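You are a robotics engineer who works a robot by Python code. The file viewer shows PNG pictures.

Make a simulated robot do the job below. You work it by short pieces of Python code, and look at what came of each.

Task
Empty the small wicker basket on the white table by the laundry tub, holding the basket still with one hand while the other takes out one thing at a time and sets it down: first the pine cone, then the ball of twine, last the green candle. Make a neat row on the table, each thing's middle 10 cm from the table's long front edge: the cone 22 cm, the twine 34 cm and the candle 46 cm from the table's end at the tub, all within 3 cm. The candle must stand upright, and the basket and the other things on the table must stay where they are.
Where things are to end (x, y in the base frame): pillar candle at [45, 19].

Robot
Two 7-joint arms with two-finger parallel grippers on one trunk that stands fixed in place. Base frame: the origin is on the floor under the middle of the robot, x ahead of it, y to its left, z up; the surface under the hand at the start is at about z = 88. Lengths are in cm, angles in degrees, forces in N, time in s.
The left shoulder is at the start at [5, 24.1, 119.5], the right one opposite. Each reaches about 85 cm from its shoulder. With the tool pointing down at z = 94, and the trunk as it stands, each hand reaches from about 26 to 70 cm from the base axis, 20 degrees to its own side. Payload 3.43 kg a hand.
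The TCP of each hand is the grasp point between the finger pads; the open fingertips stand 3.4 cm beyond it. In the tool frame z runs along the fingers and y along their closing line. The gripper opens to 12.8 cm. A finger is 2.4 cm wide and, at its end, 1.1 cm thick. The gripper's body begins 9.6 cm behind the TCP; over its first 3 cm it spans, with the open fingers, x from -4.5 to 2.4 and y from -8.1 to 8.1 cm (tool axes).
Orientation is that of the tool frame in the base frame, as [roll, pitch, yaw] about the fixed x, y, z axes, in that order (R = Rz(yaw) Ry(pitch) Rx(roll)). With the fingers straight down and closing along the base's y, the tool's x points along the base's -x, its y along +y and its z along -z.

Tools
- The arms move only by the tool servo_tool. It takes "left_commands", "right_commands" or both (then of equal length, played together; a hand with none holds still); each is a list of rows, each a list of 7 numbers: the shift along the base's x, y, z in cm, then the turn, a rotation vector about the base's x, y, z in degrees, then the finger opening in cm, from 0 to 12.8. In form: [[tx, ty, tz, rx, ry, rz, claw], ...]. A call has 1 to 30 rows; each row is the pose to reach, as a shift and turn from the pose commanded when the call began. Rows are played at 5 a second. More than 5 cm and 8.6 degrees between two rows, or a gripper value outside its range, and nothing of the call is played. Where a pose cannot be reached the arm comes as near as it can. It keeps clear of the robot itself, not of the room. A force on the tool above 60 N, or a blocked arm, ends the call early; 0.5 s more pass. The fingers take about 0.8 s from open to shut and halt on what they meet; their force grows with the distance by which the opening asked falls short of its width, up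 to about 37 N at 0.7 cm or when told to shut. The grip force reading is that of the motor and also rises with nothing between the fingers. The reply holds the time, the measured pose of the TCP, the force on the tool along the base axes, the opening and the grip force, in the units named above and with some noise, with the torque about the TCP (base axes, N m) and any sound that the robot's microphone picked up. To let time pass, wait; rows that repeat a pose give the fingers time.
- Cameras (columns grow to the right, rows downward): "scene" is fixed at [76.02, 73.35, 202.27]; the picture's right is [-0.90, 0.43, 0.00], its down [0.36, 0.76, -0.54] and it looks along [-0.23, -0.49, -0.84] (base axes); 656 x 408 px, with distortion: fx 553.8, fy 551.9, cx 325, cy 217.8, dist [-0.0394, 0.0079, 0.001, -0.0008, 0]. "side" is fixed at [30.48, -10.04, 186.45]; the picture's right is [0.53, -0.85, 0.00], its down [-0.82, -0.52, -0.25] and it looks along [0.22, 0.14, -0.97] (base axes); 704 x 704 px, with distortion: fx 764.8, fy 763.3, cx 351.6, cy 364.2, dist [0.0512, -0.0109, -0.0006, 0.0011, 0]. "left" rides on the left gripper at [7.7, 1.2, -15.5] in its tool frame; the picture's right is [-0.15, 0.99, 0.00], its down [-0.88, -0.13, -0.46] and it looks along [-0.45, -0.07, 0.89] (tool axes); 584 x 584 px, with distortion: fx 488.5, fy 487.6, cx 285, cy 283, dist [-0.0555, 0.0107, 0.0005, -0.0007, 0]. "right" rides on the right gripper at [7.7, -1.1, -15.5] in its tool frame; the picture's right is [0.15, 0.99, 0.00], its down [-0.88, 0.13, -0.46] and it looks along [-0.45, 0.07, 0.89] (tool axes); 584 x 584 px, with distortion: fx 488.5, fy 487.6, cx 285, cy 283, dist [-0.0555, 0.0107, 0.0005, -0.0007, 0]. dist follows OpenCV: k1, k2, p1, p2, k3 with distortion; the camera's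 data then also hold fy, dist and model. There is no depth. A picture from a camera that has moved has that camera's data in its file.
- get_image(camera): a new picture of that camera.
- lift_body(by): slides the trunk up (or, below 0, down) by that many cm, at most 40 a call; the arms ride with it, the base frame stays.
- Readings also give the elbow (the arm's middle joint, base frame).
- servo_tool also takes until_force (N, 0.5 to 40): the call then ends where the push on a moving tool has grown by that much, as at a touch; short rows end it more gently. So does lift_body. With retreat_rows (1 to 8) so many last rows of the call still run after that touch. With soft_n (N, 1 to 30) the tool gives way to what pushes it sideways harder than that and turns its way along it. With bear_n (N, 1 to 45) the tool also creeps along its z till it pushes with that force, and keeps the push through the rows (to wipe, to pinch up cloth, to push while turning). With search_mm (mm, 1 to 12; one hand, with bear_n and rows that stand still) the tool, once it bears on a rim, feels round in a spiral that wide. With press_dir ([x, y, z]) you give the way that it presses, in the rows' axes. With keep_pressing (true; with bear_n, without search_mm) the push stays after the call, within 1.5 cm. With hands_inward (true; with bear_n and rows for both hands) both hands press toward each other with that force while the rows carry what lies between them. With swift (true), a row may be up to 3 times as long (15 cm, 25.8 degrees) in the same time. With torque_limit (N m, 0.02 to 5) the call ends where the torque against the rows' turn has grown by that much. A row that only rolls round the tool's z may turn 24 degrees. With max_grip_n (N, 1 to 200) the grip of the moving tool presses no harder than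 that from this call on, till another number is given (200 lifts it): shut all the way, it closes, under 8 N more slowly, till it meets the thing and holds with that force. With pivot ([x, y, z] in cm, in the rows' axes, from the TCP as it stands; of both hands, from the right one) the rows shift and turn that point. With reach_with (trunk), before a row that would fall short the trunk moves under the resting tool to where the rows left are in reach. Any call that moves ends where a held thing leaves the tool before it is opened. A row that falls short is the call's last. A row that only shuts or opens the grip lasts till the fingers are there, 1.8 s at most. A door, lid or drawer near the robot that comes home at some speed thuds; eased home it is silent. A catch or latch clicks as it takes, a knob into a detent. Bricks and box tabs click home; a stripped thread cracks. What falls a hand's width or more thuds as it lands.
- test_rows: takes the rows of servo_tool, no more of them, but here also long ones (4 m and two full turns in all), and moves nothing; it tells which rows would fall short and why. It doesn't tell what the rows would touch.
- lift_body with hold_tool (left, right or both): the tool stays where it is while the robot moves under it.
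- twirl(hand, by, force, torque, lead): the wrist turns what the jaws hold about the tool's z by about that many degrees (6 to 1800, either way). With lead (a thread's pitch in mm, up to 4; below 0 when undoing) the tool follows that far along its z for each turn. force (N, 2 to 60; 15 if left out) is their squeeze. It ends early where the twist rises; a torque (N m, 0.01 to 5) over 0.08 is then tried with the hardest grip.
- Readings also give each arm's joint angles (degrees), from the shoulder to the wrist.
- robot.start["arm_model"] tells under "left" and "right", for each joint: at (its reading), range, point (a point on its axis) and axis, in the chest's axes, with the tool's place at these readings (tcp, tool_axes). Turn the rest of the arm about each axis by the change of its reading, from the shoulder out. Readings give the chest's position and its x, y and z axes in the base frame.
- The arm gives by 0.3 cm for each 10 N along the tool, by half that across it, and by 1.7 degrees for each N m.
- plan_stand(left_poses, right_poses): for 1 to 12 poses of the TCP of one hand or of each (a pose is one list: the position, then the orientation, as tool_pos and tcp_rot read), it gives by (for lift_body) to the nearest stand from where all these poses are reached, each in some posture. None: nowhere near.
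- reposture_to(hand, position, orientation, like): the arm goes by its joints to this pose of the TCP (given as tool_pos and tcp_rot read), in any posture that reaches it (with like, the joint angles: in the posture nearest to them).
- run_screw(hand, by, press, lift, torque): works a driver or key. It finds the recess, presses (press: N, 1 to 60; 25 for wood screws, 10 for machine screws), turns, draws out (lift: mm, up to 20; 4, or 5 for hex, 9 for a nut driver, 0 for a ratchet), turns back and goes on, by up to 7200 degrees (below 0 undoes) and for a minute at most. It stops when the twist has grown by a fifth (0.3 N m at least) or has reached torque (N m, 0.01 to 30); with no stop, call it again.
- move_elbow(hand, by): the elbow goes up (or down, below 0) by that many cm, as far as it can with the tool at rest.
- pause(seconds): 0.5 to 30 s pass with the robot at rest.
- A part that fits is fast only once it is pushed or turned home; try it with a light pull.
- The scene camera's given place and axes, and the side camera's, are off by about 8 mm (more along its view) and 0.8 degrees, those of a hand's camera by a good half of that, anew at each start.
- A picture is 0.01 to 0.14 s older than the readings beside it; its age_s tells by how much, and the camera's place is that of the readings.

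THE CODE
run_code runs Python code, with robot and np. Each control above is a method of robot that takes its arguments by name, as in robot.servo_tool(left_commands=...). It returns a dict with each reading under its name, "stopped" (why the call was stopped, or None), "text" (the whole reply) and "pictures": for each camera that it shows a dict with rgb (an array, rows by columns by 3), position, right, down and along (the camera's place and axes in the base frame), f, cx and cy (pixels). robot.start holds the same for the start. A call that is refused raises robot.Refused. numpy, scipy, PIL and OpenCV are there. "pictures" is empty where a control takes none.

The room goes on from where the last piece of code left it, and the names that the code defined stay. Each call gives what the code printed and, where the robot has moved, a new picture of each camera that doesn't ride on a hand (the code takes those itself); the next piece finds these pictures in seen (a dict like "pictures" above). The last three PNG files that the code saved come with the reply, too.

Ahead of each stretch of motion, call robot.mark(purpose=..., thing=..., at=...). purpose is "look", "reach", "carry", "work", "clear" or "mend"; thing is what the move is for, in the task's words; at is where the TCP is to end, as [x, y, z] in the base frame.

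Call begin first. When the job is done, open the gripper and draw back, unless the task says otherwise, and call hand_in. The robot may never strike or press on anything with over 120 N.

Request:
begin()

```text
The code runs in /workdir/runs/start0.
t: 0.0
left_tool_pos: [38.35, 21.56, 115.64]
left_tcp_rot: [179.9, 0.1, -179.9]
left_ft_force: [0.7, 0.0, 0.0]
left_torque: [-0.02, 0.01, -0.03]
left_opening: 12.83
left_gripper_force: 0.0
left_joint angles: [-29.3, 138.1, 51.2, 108.6, 131.6, -86.1, 50.0]
left_elbow: [17.66, 43.86, 139.83]
right_tool_pos: [35.26, -12.07, 120.35]
right_tcp_rot: [179.9, 0.2, 180.0]
right_ft_force: [-0.3, 0.0, -1.2]
right_torque: [0.01, 0.0, 0.01]
right_opening: 12.78
right_gripper_force: 0.0
right_joint angles: [111.7, 31.0, -68.5, 104.0, -61.4, 115.1, -96.7]
right_elbow: [30.4, -38.43, 130.24]
trunk travel left (down, up): [-36.6, 3.5]
chest position: [0.01, -0.02, 119.45]
chest axes: [[1.0, 0.0, 0.0], [0.0, 1.0, 0.0], [0.0, 0.0, 1.0]]
at 0 s; pictures: scene, side
```

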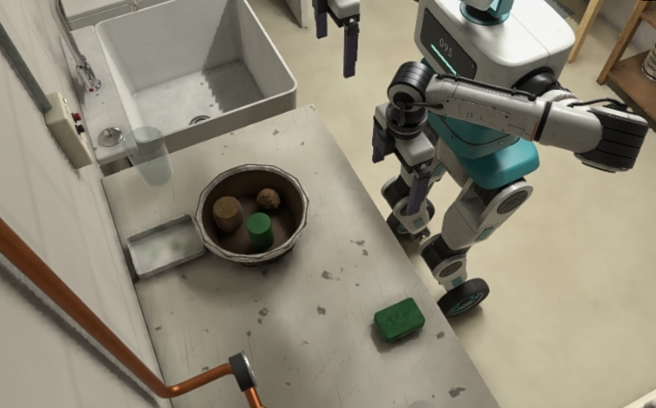

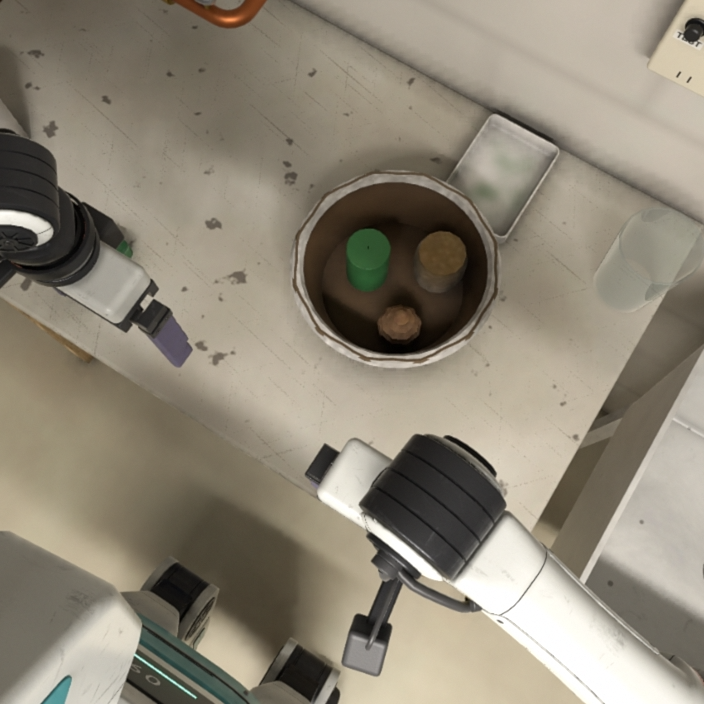

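```python
import cv2, json
from PIL import Image
print(robot.start.keys())
P=robot.start['pictures']
for k,v in P.items():
    print(k,{a:b for a,b in v.items() if a!='rgb'})
print(robot.start['arm_model'])
def save(p,name,scale=1,box=None):
    im=p['rgb'] if isinstance(p,dict) else p
    im=np.array(im).astype(np.uint8)
    if box: im=im[box[1]:box[3],box[0]:box[2]]
    if scale!=1: im=cv2.resize(im,None,fx=scale,fy=scale,interpolation=cv2.INTER_CUBIC)
    Image.fromarray(im).save(name)
L0=robot.get_image(camera='left'); R0=robot.get_image(camera='right')
print(L0['text'])
L0=L0['pictures']['left'];R0=R0['pictures']['right']
print({a:b for a,b in L0.items() if a!='rgb'})
print({a:b for a,b in R0.items() if a!='rgb'})
save(L0,'l0.png');save(R0,'r0.png')
save(P['side'],'s0.png',3,(270,100,570,400))
```

```text
dict_keys(['stopped', 'text', 't', 'left_tool_pos', 'left_tcp_rot', 'left_ft_force', 'left_torque', 'left_opening', 'left_gripper_force', 'left_joint angles', 'left_elbow', 'right_tool_pos', 'right_tcp_rot', 'right_ft_force', 'right_torque', 'right_opening', 'right_gripper_force', 'right_joint angles', 'right_elbow', 'trunk travel left (down, up)', 'chest position', 'chest axes', 'pictures', 'arm_model'])
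scene {'position': array([ 76.02,  73.35, 202.27]), 'right': array([-0.9036,  0.4283,  0.    ]), 'down': array([ 0.3604,  0.7604, -0.5402]), 'along': array([-0.2314, -0.4881, -0.8415]), 'f': 553.8, 'cx': 325.0, 'cy': 217.8, 'fy': 551.9, 'dist': array([-0.0394,  0.0079,  0.001 , -0.0008,  0.    ]), 'model': 'radial', 'age_s': 0.032}
right {'position': array([ 27.53, -13.11, 135.82]), 'right': array([-0.1467,  0.9891,  0.0021]), 'down': array([0.8804, 0.1296, 0.4563]), 'along': array([ 0.4511,  0.0688, -0.8898]), 'f': 488.5, 'cx': 285.0, 'cy': 283.0, 'fy': 487.6, 'dist': array([-0.0555,  0.0107,  0.0005, -0.0007,  0.    ]), 'model': 'radial', 'age_s': 0.052}
left {'position': array([ 30.72,  22.92, 131.27]), 'right': array([0.1448, 0.9895, 0.    ]), 'down': array([ 0.8798, -0.1288,  0.4575]), 'along': array([ 0.4526, -0.0662, -0.8892]), 'f': 488.5, 'cx': 285.0, 'cy': 283.0, 'fy': 487.6, 'dist': array([-0.0555,  0.0107,  0.0005, -0.0007,  0.    ]), 'model': 'radial', 'age_s': 0.043}
side {'position': array([ 30.48, -10.04, 186.45]), 'right': array([ 0.5341, -0.8454,  0.    ]), 'down': array([-0.8175, -0.5164, -0.2549]), 'along': array([ 0.2155,  0.1361, -0.967 ]), 'f': 764.8, 'cx': 351.6, 'cy': 364.2, 'fy': 763.3, 'dist': array([ 0.0512, -0.0109, -0.0006,  0.0011,  0.    ]), 'model': 'radial', 'age_s': 0.028}
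{'left': {'at': [-29.26, 138.09, 51.24, 108.6, 131.58, -86.14, 49.97], 'range': [[-66.0, 170.0], [-23.0, 147.0], [-147.0, 147.0], [2.0, 144.0], [-164.0, 164.0], [-115.0, 115.0], [-172.0, 172.0]], 'point': [[5.0, 17.67, 0.0], [5.0, 24.11, 0.0], [8.38, 30.33, 6.04], [17.88, 43.66, 20.42], [25.25, 37.23, 21.11], [38.37, 21.67, 19.75], [38.37, 21.67, 14.25]], 'axis': [[0.0, -1.0, 0.0], [0.8724, 0.0, -0.4888], [-0.3638, -0.668, -0.6492], [0.4758, 0.4659, -0.746], [-0.643, 0.763, 0.0665], [-0.7647, -0.6444, -0.0005], [-0.0009, 0.0004, 1.0]], 'slides': [False, False, False, False, False, False, False], 'tcp': [38.39, 21.66, -3.85], 'tool_axes': [[-1.0, -0.0016, -0.0009], [-0.0016, 1.0, -0.0004], [0.0009, -0.0004, -1.0]]}, 'right': {'at': [111.74, 30.96, -68.49, 104.03, -61.42, 115.06, -96.74], 'range': [[-66.0, 170.0], [-23.0, 147.0], [-147.0, 147.0], [2.0, 144.0], [-164.0, 164.0], [-115.0, 115.0], [-172.0, 172.0]], 'point': [[5.0, -17.68, 0.0], [5.0, -24.12, 0.0], [12.41, -28.9, 2.95], [30.31, -38.47, 10.88], [33.03, -30.45, 15.83], [35.2, -12.12, 24.51], [35.21, -12.11, 19.01]], 'axis': [[0.0, -1.0, 0.0], [0.3704, 0.0, -0.9289], [0.7965, -0.5145, 0.3176], [-0.5198, -0.3144, 0.7943], [0.1065, 0.8987, 0.4255], [-0.993, 0.1181, -0.0008], [0.0011, 0.0019, -1.0]], 'slides': [False, False, False, False, False, False, False], 'tcp': [35.23, -12.07, 0.91], 'tool_axes': [[-1.0, 0.0008, -0.0011], [0.0008, 1.0, 0.0019], [0.0011, 0.0019, -1.0]]}}
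taken
{'position': array([ 30.72,  22.92, 131.27]), 'right': array([0.1448, 0.9895, 0.    ]), 'down': array([ 0.8798, -0.1288,  0.4575]), 'along': array([ 0.4526, -0.0662, -0.8892]), 'f': 488.5, 'cx': 285.0, 'cy': 283.0, 'fy': 487.6, 'dist': array([-0.0555,  0.0107,  0.0005, -0.0007,  0.    ]), 'model': 'radial', 'age_s': 0.043}
{'position': array([ 27.53, -13.11, 135.82]), 'right': array([-0.1467,  0.9891,  0.0021]), 'down': array([0.8804, 0.1296, 0.4563]), 'along': array([ 0.4511,  0.0688, -0.8898]), 'f': 488.5, 'cx': 285.0, 'cy': 283.0, 'fy': 487.6, 'dist': array([-0.0555,  0.0107,  0.0005, -0.0007,  0.    ]), 'model': 'radial', 'age_s': 0.052}
at 0 s; pictures: l0.png, r0.png, s0.png
```

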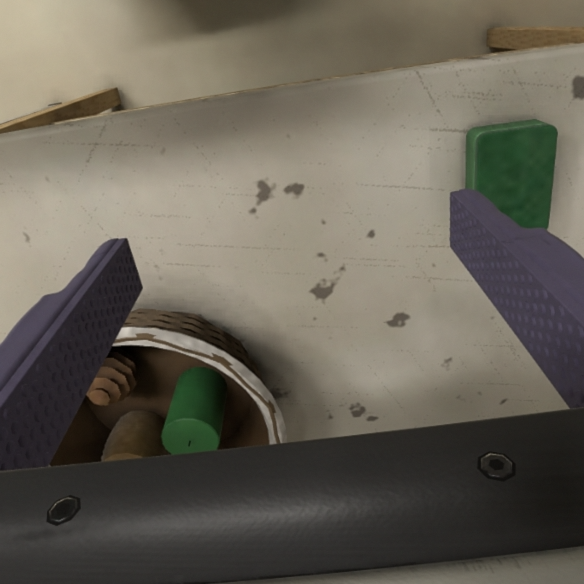

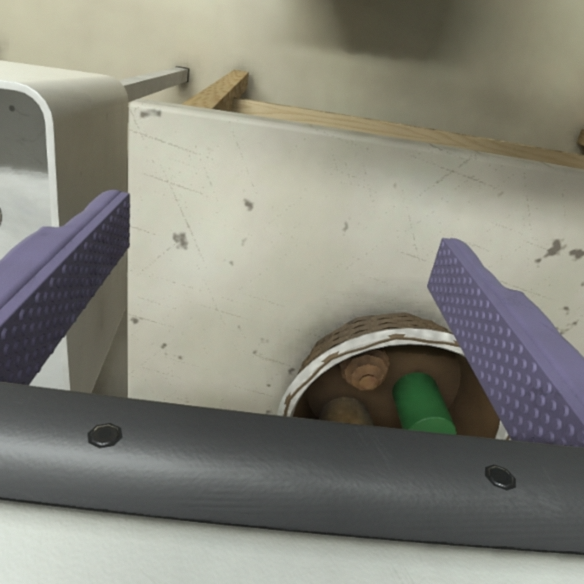

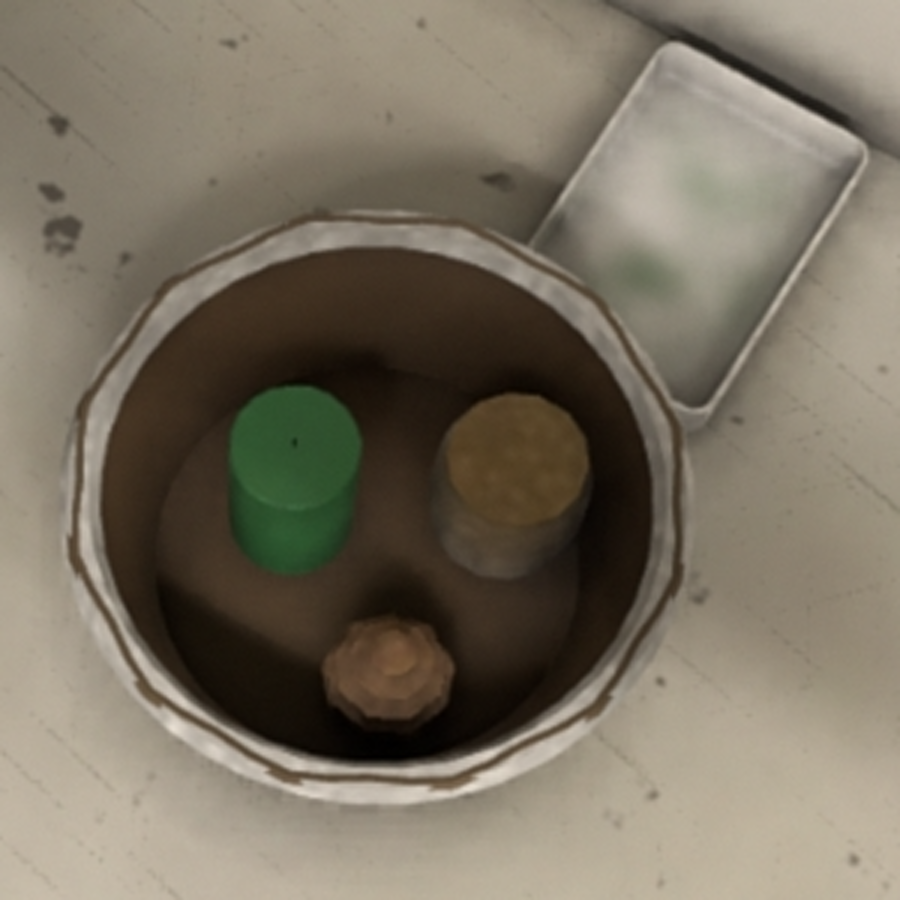

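```python
def ray(c,u,v):
    K=np.array([[c['f'],0,c['cx']],[0,c['fy'],c['cy']],[0,0,1.]])
    x,y=cv2.undistortPoints(np.array([[[u,v]]],float),K,np.array(c['dist'],float))[0,0]
    d=x*c['right']+y*c['down']+c['along']
    return np.array(c['position'],float),d/np.linalg.norm(d)
def onz(c,u,v,z):
    o,d=ray(c,u,v); return o+d*(z-o[2])/d[2]
def proj(c,p):
    p=np.atleast_2d(np.array(p,float))-c['position']
    q=np.stack([p@c['right'],p@c['down'],p@c['along']],1)
    K=np.array([[c['f'],0,c['cx']],[0,c['fy'],c['cy']],[0,0,1.]])
    return cv2.projectPoints(q,np.zeros(3),np.zeros(3),K,np.array(c['dist'],float))[0][:,0]
def tri(obs):
    A=np.zeros((3,3));b=np.zeros(3);rs=[]
    for c,u,v in obs:
        o,d=ray(c,u,v);M=np.eye(3)-np.outer(d,d);A+=M;b+=M@o;rs.append((o,M))
    p=np.linalg.solve(A,b)
    return p.round(2),[round(float(np.linalg.norm(M@(p-o))),2) for o,M in rs]
def zoom(c,box,scale,name,gain=1.0,pts=None,step=20):
    im=np.array(c['rgb'] if isinstance(c,dict) else c).astype(np.float32)
    im=im[box[1]:box[3],box[0]:box[2]]
    im=(255*(im/255)**(1/gain)).clip(0,255).astype(np.uint8)
    im=cv2.resize(im,None,fx=scale,fy=scale,interpolation=cv2.INTER_CUBIC)
    f=lambda u,v:(int(round((u-box[0]+.5)*scale-.5)),int(round((v-box[1]+.5)*scale-.5)))
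    for u in range((box[0]//step+1)*step,box[2],step):
        x=f(u,0)[0];cv2.line(im,(x,0),(x,8),(255,255,0),1);cv2.putText(im,str(u),(x-12,20),0,.38,(255,255,0),1)
    for v in range((box[1]//step+1)*step,box[3],step):
        y=f(0,v)[1];cv2.line(im,(0,y),(8,y),(255,255,0),1);cv2.putText(im,str(v),(10,y+4),0,.38,(255,255,0),1)
    if pts is not None:
        for u,v in pts: cv2.circle(im,f(u,v),1,(255,0,0),-1)
    Image.fromarray(im).save(name)
SC=P['scene'];SD=P['side']
zoom(SC,(180,140,330,290),6,'a.png',1.5,step=10)
zoom(L0,(60,280,320,480),4,'b.png',1.5)
zoom(R0,(260,290,520,450),4,'c.png',1.3)
```

```text
at 0 s; pictures: a.png, b.png, c.png
```

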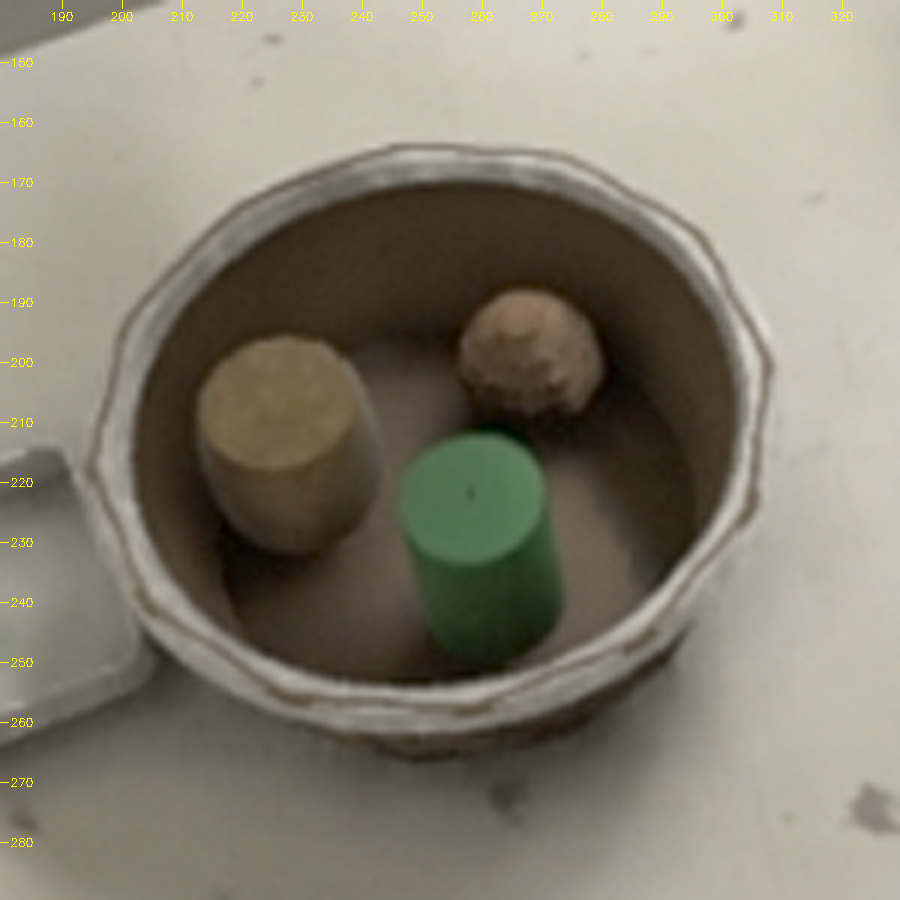

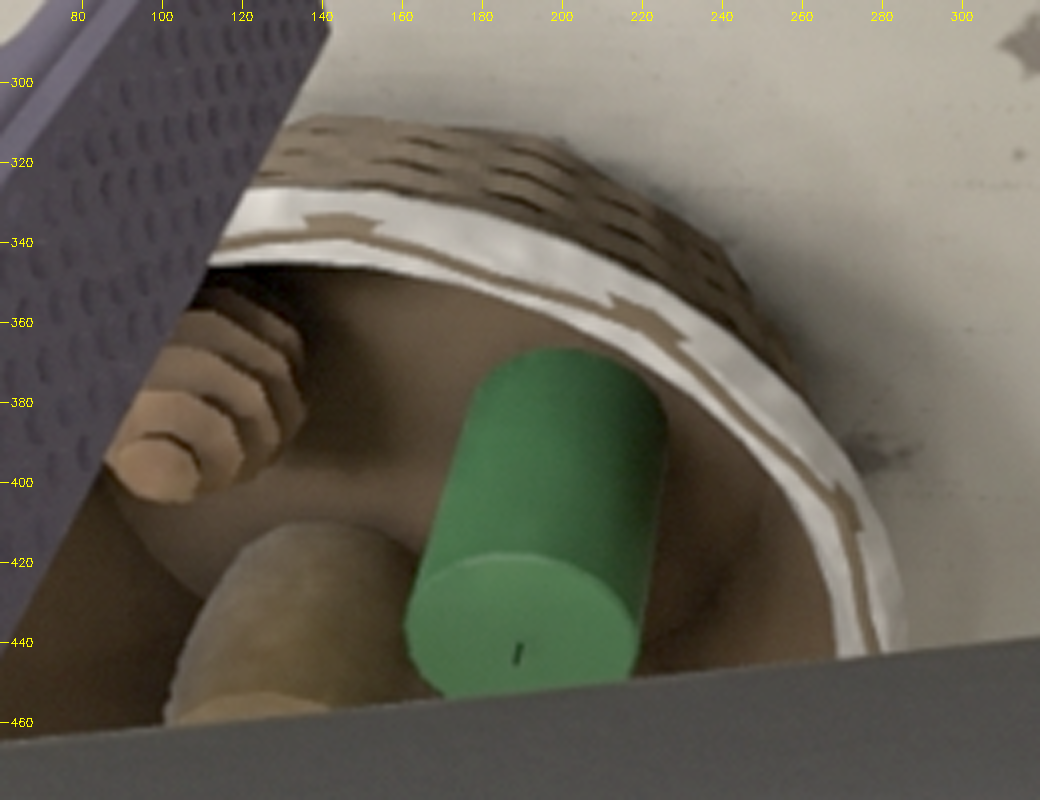

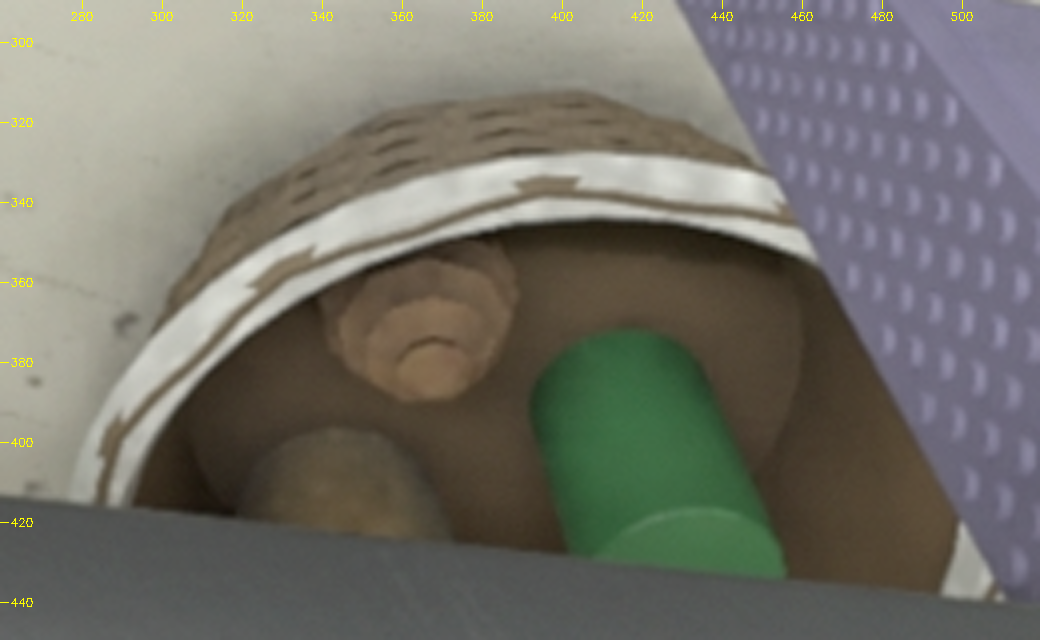

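```python
def top(c,z,xr=(25,95),yr=(-35,55),s=10):
    xs=np.arange(xr[1],xr[0],-1/s);ys=np.arange(yr[1],yr[0],-1/s)
    X,Y=np.meshgrid(xs,ys,indexing='ij')
    pts=np.stack([X.ravel(),Y.ravel(),np.full(X.size,z)],1)
    p=pts-c['position'];zc=p@c['along'];x=p@c['right']/zc;y=p@c['down']/zc
    k1,k2,p1,p2,_=c['dist'];r2=x*x+y*y;k=1+k1*r2+k2*r2*r2
    u=c['f']*(x*k+2*p1*x*y+p2*(r2+2*x*x))+c['cx'];v=c['fy']*(y*k+p1*(r2+2*y*y)+2*p2*x*y)+c['cy']
    u[(zc<0)|(r2>1.5)]=-10
    im=cv2.remap(np.array(c['rgb']).astype(np.uint8),u.reshape(X.shape).astype(np.float32),v.reshape(X.shape).astype(np.float32),cv2.INTER_CUBIC)
    for xx in range((xr[0]//10+1)*10,xr[1],10):
        r=int((xr[1]-xx)*s);cv2.line(im,(0,r),(10,r),(255,255,0),1);cv2.putText(im,str(xx),(12,r+4),0,.4,(255,0,0),1)
    for yy in range((yr[0]//10+1)*10,yr[1],10):
        r=int((yr[1]-yy)*s);cv2.line(im,(r,0),(r,10),(255,255,0),1);cv2.putText(im,str(yy),(r-8,22),0,.4,(255,0,0),1)
    return im
Image.fromarray(top(SD,88)).save('a.png');Image.fromarray(top(SC,88)).save('b.png')
Image.fromarray(np.vstack([top(L0,88,(25,75)),top(R0,88,(25,75))])).save('c.png')
```

```text
at 0 s; pictures: a.png, b.png, c.png
```

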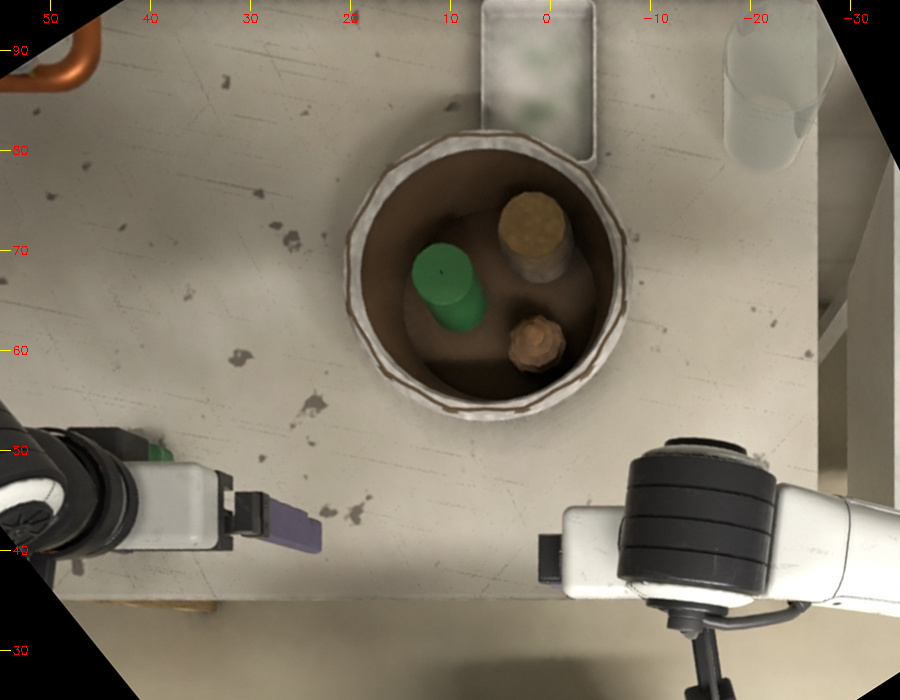

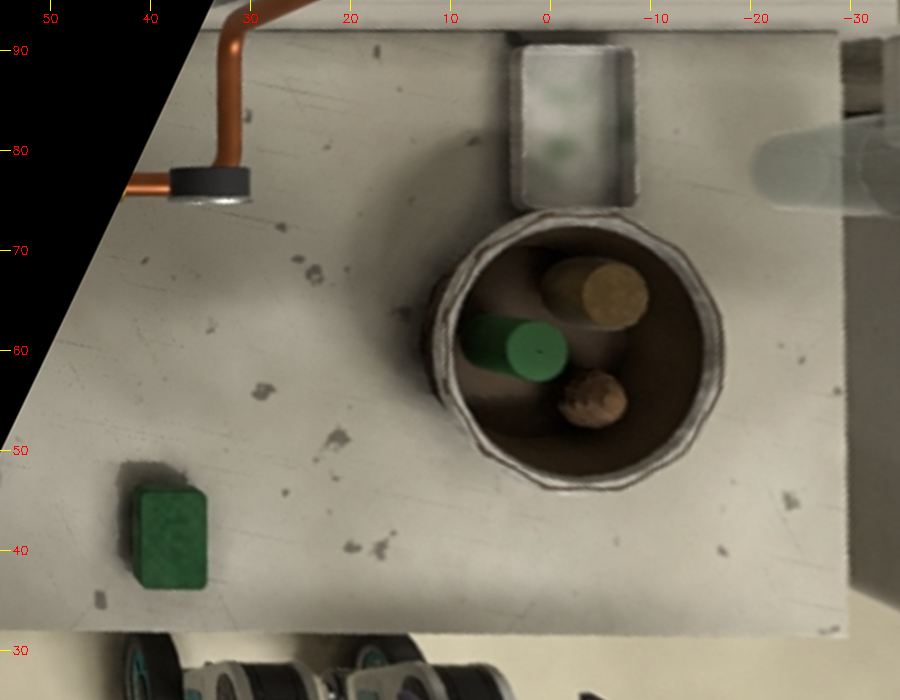

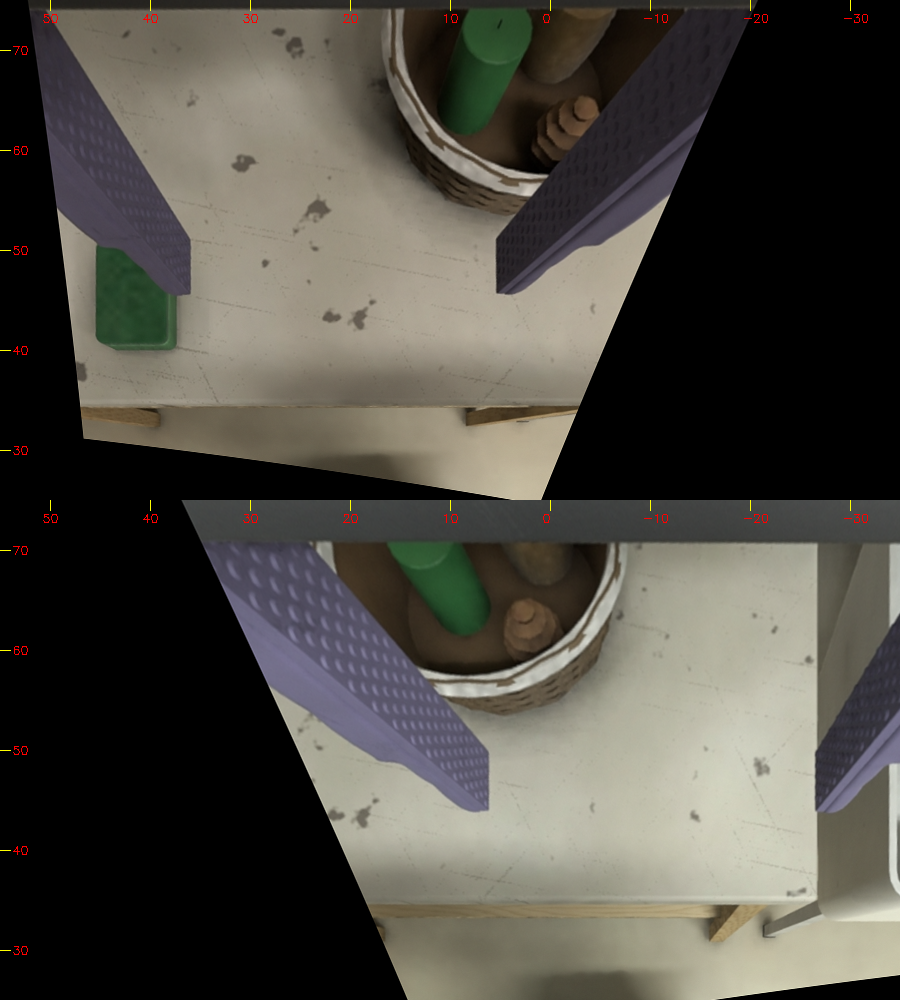

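```python
from scipy.optimize import least_squares
from scipy.spatial.transform import Rotation as Rot
cams={'SD':SD,'SC':SC,'L0':L0,'R0':R0}
tops={k:cv2.cvtColor(top(c,88),cv2.COLOR_RGB2GRAY).astype(np.float32) for k,c in cams.items()}
# (col,row) in 700x900 top views
F={'a':{'SD':(356,514),'SC':(381,549),'L0':(359,518),'R0':(362,517)},
'b':{'SC':(352,547),'L0':(331,517),'R0':(336,515),'SD':(328,512)},
'c':{'SD':(315,404),'SC':(338,438),'L0':(317,409)},
'd':{'SD':(240,357),'SC':(263,391),'L0':(244,363)},
'e':{'SD':(262,458),'SC':(285,492),'L0':(265,463)},
'f':{'SD':(292,240),'SC':(315,274),'L0':(295,246)},
'g':{'SD':(259,193),'SC':(281,227)},
'h':{'SD':(452,106),'SC':(474,141)},
'i':{'SD':(808,354),'SC':(837,391),'R0':(809,360)},
'j':{'SD':(773,323),'SC':(801,360),'R0':(774,329)},
'k':{'SC':(791,501),'R0':(761,467)},
'l':{'SC':(722,551),'R0':(695,516)},
'm':{'SC':(617,541),'R0':(592,507),'L0':(593,508)},
'n':{'SD':(122,227),'SC':(145,260),'L0':(126,234)},
'o':{'SD':(188,294),'SC':(211,328),'L0':(192,300)},
'p':{'SC':(829,630),'R0':(796,592)},
'q':{'SD':(311,442),'SC':(335,477),'L0':(314,447),'R0':(319,446)},
'r':{'SD':(226,82),'SC':(248,116)},
'r2':{'SD':(78,567),'SC':(100,599)},
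's':{'SD':(753,309),'SC':(781,345),'R0':(754,315)},
't':{'SD':(642,283),'R0':(644,289)},
}
def cen(k,c,r,w=9):
    im=tops[k]
    for _ in range(3):
        ci,ri=int(round(c)),int(round(r))
        p=im[ri-w:ri+w+1,ci-w:ci+w+1];bg=np.percentile(im[ri-20:ri+21,ci-20:ci+21],70)
        d=np.clip(bg-p-0.3*(bg-p.min()),0,None);yy,xx=np.mgrid[-w:w+1,-w:w+1]
        c2=ci+(d*xx).sum()/d.sum();r2=ri+(d*yy).sum()/d.sum()
        if abs(c2-c)>3 or abs(r2-r)>3: break
        c,r=c2,r2
    return c,r
obs=[]
names=list(F)
for i,n in enumerate(names):
    for k,(c,r) in F[n].items():
        c,r=cen(k,c,r) if n not in('b','i','r','p') else (c,r)
        uv=proj(cams[k],[95-r/10,55-c/10,88])[0];obs.append((i,k,uv))
def adj(c,v):
    R=Rot.from_rotvec(np.radians(v[3:6]));d=dict(c)
    d['position']=c['position']+v[:3]
    for a in('right','down','along'): d[a]=R.apply(c[a])
    return d
ks=list(cams)
X0=np.array([onz(cams[k],*uv,88)[:2] for i in range(len(names)) for k,uv in [[(k,uv) for j,k,uv in obs if j==i][-1]]])
extra=[{'SD':(368.2,247.4),'SC':(258.1,222.3),'L0':(189.3,440.5)}, # wick base
       {'L0':(98.5,396.5),'R0':(367.5,382.5),'SD':(402.3,318.5)}]
def res(x):
    cs={k:adj(cams[k],x[6*i:6*i+6]) for i,k in enumerate(ks)}
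    z=x[24];X=x[25:25+2*len(names)].reshape(-1,2);E=x[25+2*len(names):].reshape(-1,3);r=[]
    for i,k,uv in obs: r+=list((proj(cs[k],[*X[i],z])[0]-uv)/0.6)
    for e,p in zip(extra,E):
        for k,uv in e.items(): r+=list((proj(cs[k],p)[0]-uv)/0.8)
    for i,k in enumerate(ks):
        s=1 if k in('SD','SC') else .55
        r+=list(x[6*i:6*i+3]/(.6*s))+list(x[6*i+3:6*i+6]/(.6*s))
    r.append((z-88)/.5)
    return np.array(r)
x0=np.r_[np.zeros(24),88,X0.ravel(),64,9,98,58,1,95]
sol=least_squares(res,x0,loss='soft_l1',f_scale=2)
x=sol.x;print(x[:24].reshape(4,6).round(2),x[24],np.abs(sol.fun[:2*len(obs)]).mean()*.6,x[-6:])
C={k:adj(cams[k],x[6*i:6*i+6]) for i,k in enumerate(ks)};ZT=x[24]
Image.fromarray(top(C['SD'],ZT)).save('a.png');Image.fromarray(top(C['SC'],ZT)).save('b.png')
zoom(SD,(280,160,510,380),4,'c.png',1.5,step=10)
```

```text
[[-0.14  0.1  -0.55 -0.1   0.1  -0.01]
 [ 0.34  0.31 -0.15  0.62 -1.09  0.23]
 [ 0.08 -0.02 -0.19  0.04 -0.13 -0.09]
 [-0.14 -0.1   0.38  0.21 -0.01  0.14]] 88.12276474288005 0.10173726730930466 [63.93989899  8.77172662 96.68668893 58.89822979  0.64926871 94.81651983]
at 0 s; pictures: a.png, b.png, c.png
```

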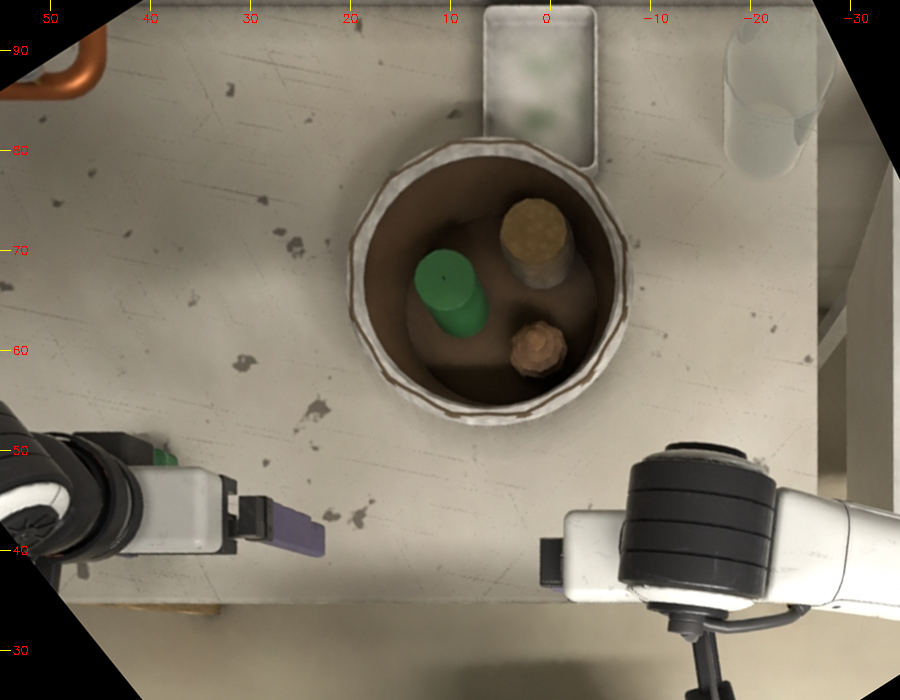

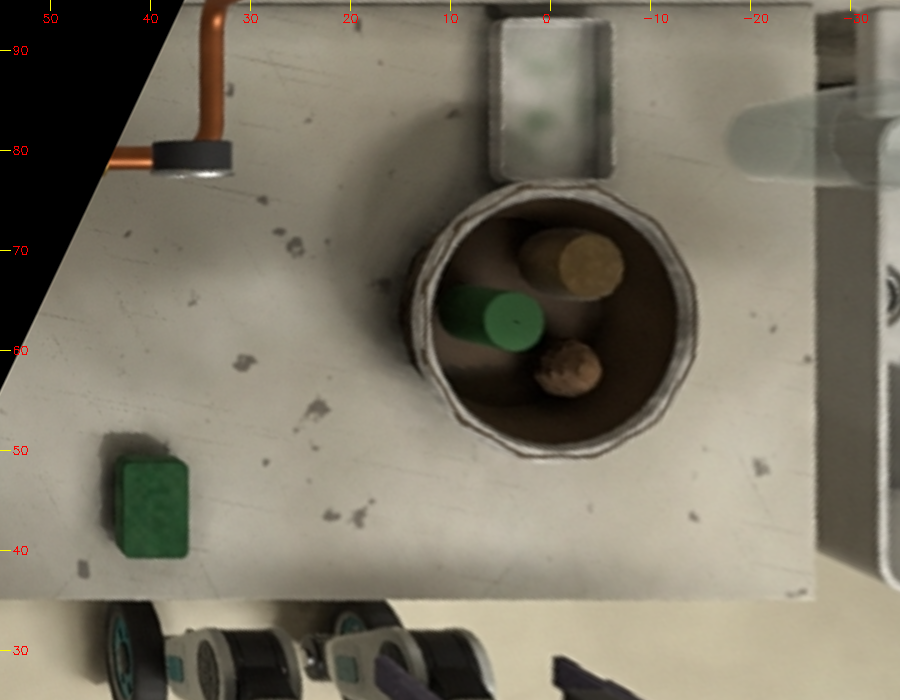

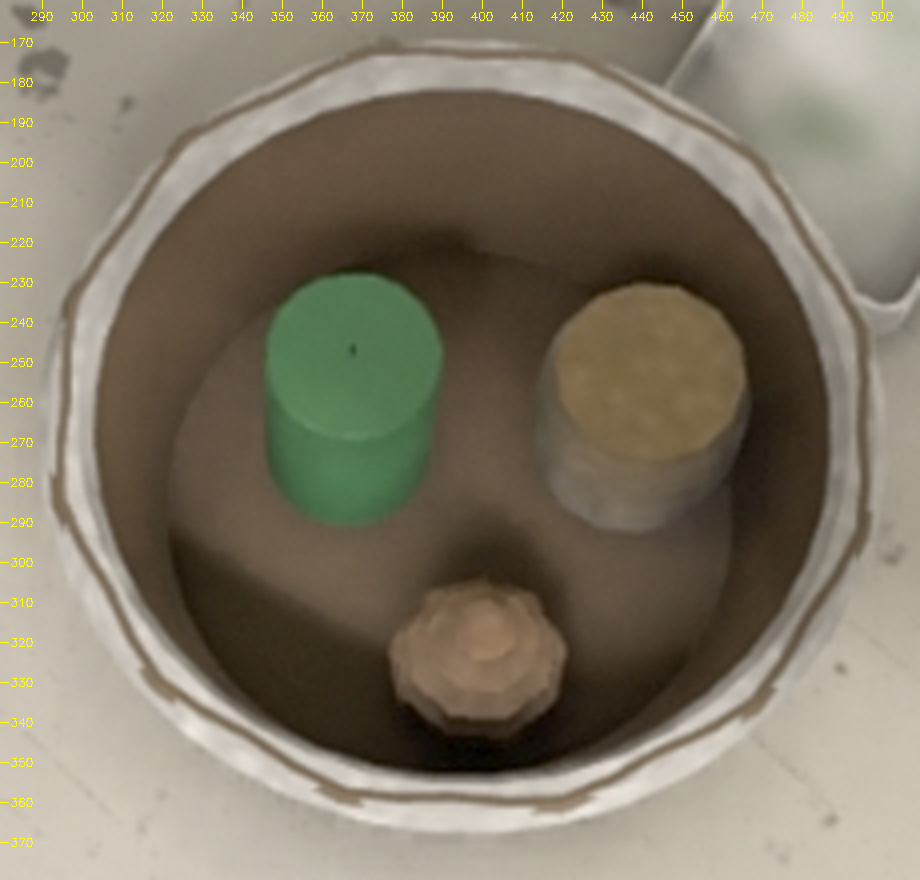

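```python
def z2p(box,s,pts): return [((x+.5)/s-.5+box[0],(y+.5)/s-.5+box[1]) for x,y in pts]
sd=lambda p:[('SD',q) for q in z2p((280,160),4,p)]
sc=lambda p:[('SC',q) for q in z2p((180,140),6,p)]
l0=lambda p:[('L0',q) for q in z2p((60,280),4,p)]
r0=lambda p:[('R0',q) for q in z2p((260,290),4,p)]
def fitc(o,x0,fz=None,CC=None):
    CC=CC or C
    def f(x):
        z=x[2] if fz is None else fz
        return [np.linalg.norm(onz(CC[k],*q,z)[:2]-x[:2])-x[3] for k,q in o]
    s=least_squares(f,x0);return s.x.round(2),np.abs(s.fun).max().round(2)
inner=sd([(460,88),(95,440),(829,430),(470,772),(200,185),(720,185),(200,665),(730,660)])+sc([(440,183),(132,460),(735,400),(400,688),(230,250),(650,255)])+l0([(300,265),(500,298),(700,410),(800,540),(835,650)])+r0([(600,220),(400,248),(250,330),(140,490),(800,258)])
print('inner',fitc(inner,[63,4,99,11]))
mid=sd([(385,46),(575,58),(750,160),(855,300),(867,520),(765,705),(560,805),(340,795),(158,683),(58,490),(68,305),(182,147)])+sc([(400,147),(570,158),(700,235),(770,365),(755,505),(640,642),(470,708),(290,695),(150,605),(95,470),(125,330),(240,207)])+l0([(342,228),(645,320),(845,505)])+r0([(548,188),(282,268),(112,440)])
print('mid',fitc(mid,[63,4,99,12]))
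outer=sd([(470,832),(300,803),(150,705),(650,795),(800,690),(880,480)])+sc([(400,732),(560,700),(250,700)])+l0([(330,187),(550,232),(750,350),(880,550)])+r0([(600,153),(400,183),(200,295),(80,460)])
print('outer-low',fitc(outer,[63,4,98,12]))
floor=sd([(170,490),(200,375),(260,310),(490,252),(730,520),(700,630),(200,630)])+r0([(800,330),(770,440),(190,450)])+l0([(130,530),(190,590)])
print('floor',fitc(floor,[63,4,89,9]))
ct=sd([(355,272),(266,355),(442,355),(355,437),(292,297),(417,297)])+sc([(401,497),(545,495),(475,433),(470,563)])+l0([(505,554),(407,625),(638,640)])+r0([(700,510),(783,560),(610,548)])
print('candle top',fitc(ct,[64,9,97,2.5]))
cb=sd([(350,526),(300,508),(405,503)])+l0([(560,348),(500,367),(640,378)])+r0([(630,329),(560,358),(690,350)])+sc([(490,660),(540,643)])
print('candle bottom',fitc(cb,[64,9,89,2.5]))
tt=sd([(650,283),(556,372),(746,372),(650,461),(585,310),(715,435)])+sc([(285,337),(200,405),(358,400),(275,470)])+l0([(245,694)])
print('twine top',fitc(tt,[69,1,96,2.5]))
for n,p in [('twine L',(537,420)),('twine R',(748,410))]: print(n,onz(C['SD'],*z2p((280,160),4,[p])[0],92.5))
for n,p in [('cone L',(390,660)),('cone R',(567,655)),('cone T',(480,578)),('cone B',(478,738))]: print(n,onz(C['SD'],*z2p((280,160),4,[p])[0],91.3))
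for k,pts in [('L0',[(150,107),(300,84),(450,61)]),('R0',[(131,103),(300,124),(500,154),(129,300),(129,380)]),('SD',[(200,420),(300,483),(600,410),(660,310)])]:
    print(k,[onz(C[k],*p,ZT).round(1).tolist() for p in pts])
```

```text
inner (array([64.03,  4.78, 96.19, 11.44]), np.float64(0.28))
mid (array([63.87,  4.78, 96.8 , 12.82]), np.float64(0.23))
outer-low (array([63.86,  4.72, 96.11, 13.21]), np.float64(0.19))
floor (array([63.97,  4.8 , 88.63,  9.5 ]), np.float64(0.18))
candle top (array([63.9 ,  8.81, 96.61,  2.76]), np.float64(0.16))
candle bottom (array([63.82,  8.8 , 88.85,  2.75]), np.float64(0.08))
twine top (array([68.91,  0.79, 95.32,  3.  ]), np.float64(0.12))
twine L [66.69683833  3.34682082 92.5       ]
twine R [70.6536802  -2.28928009 92.5       ]
cone L [57.50593076  3.23784553 91.3       ]
cone R [60.70792777 -1.518286   91.3       ]
cone T [61.45554105  2.23573964 91.3       ]
cone B [56.77839397 -0.54264907 91.3       ]
L0 [[34.6, 10.9, 88.1], [34.7, 23.6, 88.1], [34.6, 36.0, 88.1]]
R0 [[35.1, -26.4, 88.1], [34.7, -10.4, 88.1], [34.4, 9.7, 88.1], [56.5, -26.4, 88.1], [68.0, -26.4, 88.1]]
SD [[35.1, 16.2, 88.1], [35.3, 0.8, 88.1], [63.9, -26.8, 88.1], [80.2, -27.1, 88.1]]
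at 0 s; pictures: none, as the robot has not moved
```

```python
print([round(float(np.degrees(np.arctan2(*(onz(C[k],*q,96.8)[:2]-[63.9,4.8])[::-1])))) for k,q in mid])
def RT(rpy): return Rot.from_euler('xyz',rpy,degrees=True).as_matrix()
def boxedges(b,n=12):
    (x0,x1),(y0,y1),(z0,z1)=b;out=[]
    for t in np.linspace(0,1,n):
        for a in (0,1):
            for c in (0,1):
                out+=[[x0+t*(x1-x0),(y0,y1)[a],(z0,z1)[c]],[(x0,x1)[a],y0+t*(y1-y0),(z0,z1)[c]],[(x0,x1)[a],(y0,y1)[c],z0+t*(z1-z0)]]
    return np.array(out)
st=robot.start
def hp(h,b): return np.array(st[h+'_tool_pos'])+boxedges(b)@RT(st[h+'_tcp_rot']).T
bs=[((-2.6,2.4),(-6.8,6.8),(-16,-9.6)),((-1.2,1.2),(6.4,7.5),(-9.6,3.4)),((-1.2,1.2),(-7.5,-6.4),(-9.6,3.4))]
pl=np.vstack([hp('left',b) for b in bs]);pr=np.vstack([hp('right',b) for b in bs])
zoom(SD,(0,110,220,390),4,'a.png',1.6,pts=proj(C['SD'],pl))
zoom(SC,(290,0,470,240),5,'b.png',1.6,pts=proj(C['SC'],np.vstack([pl,pr])))
zoom(SD,(290,410,540,690),3,'c.png',1.6,pts=proj(C['SD'],pr))
```

```text
[43, 15, -15, -40, -73, -104, -135, -165, 165, 133, 105, 76, -106, -136, -166, 164, 136, 105, 75, 45, 15, -14, -43, -75, 166, 135, 105, -165, -135, -104]
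at 0 s; pictures: a.png, b.png, c.png
```

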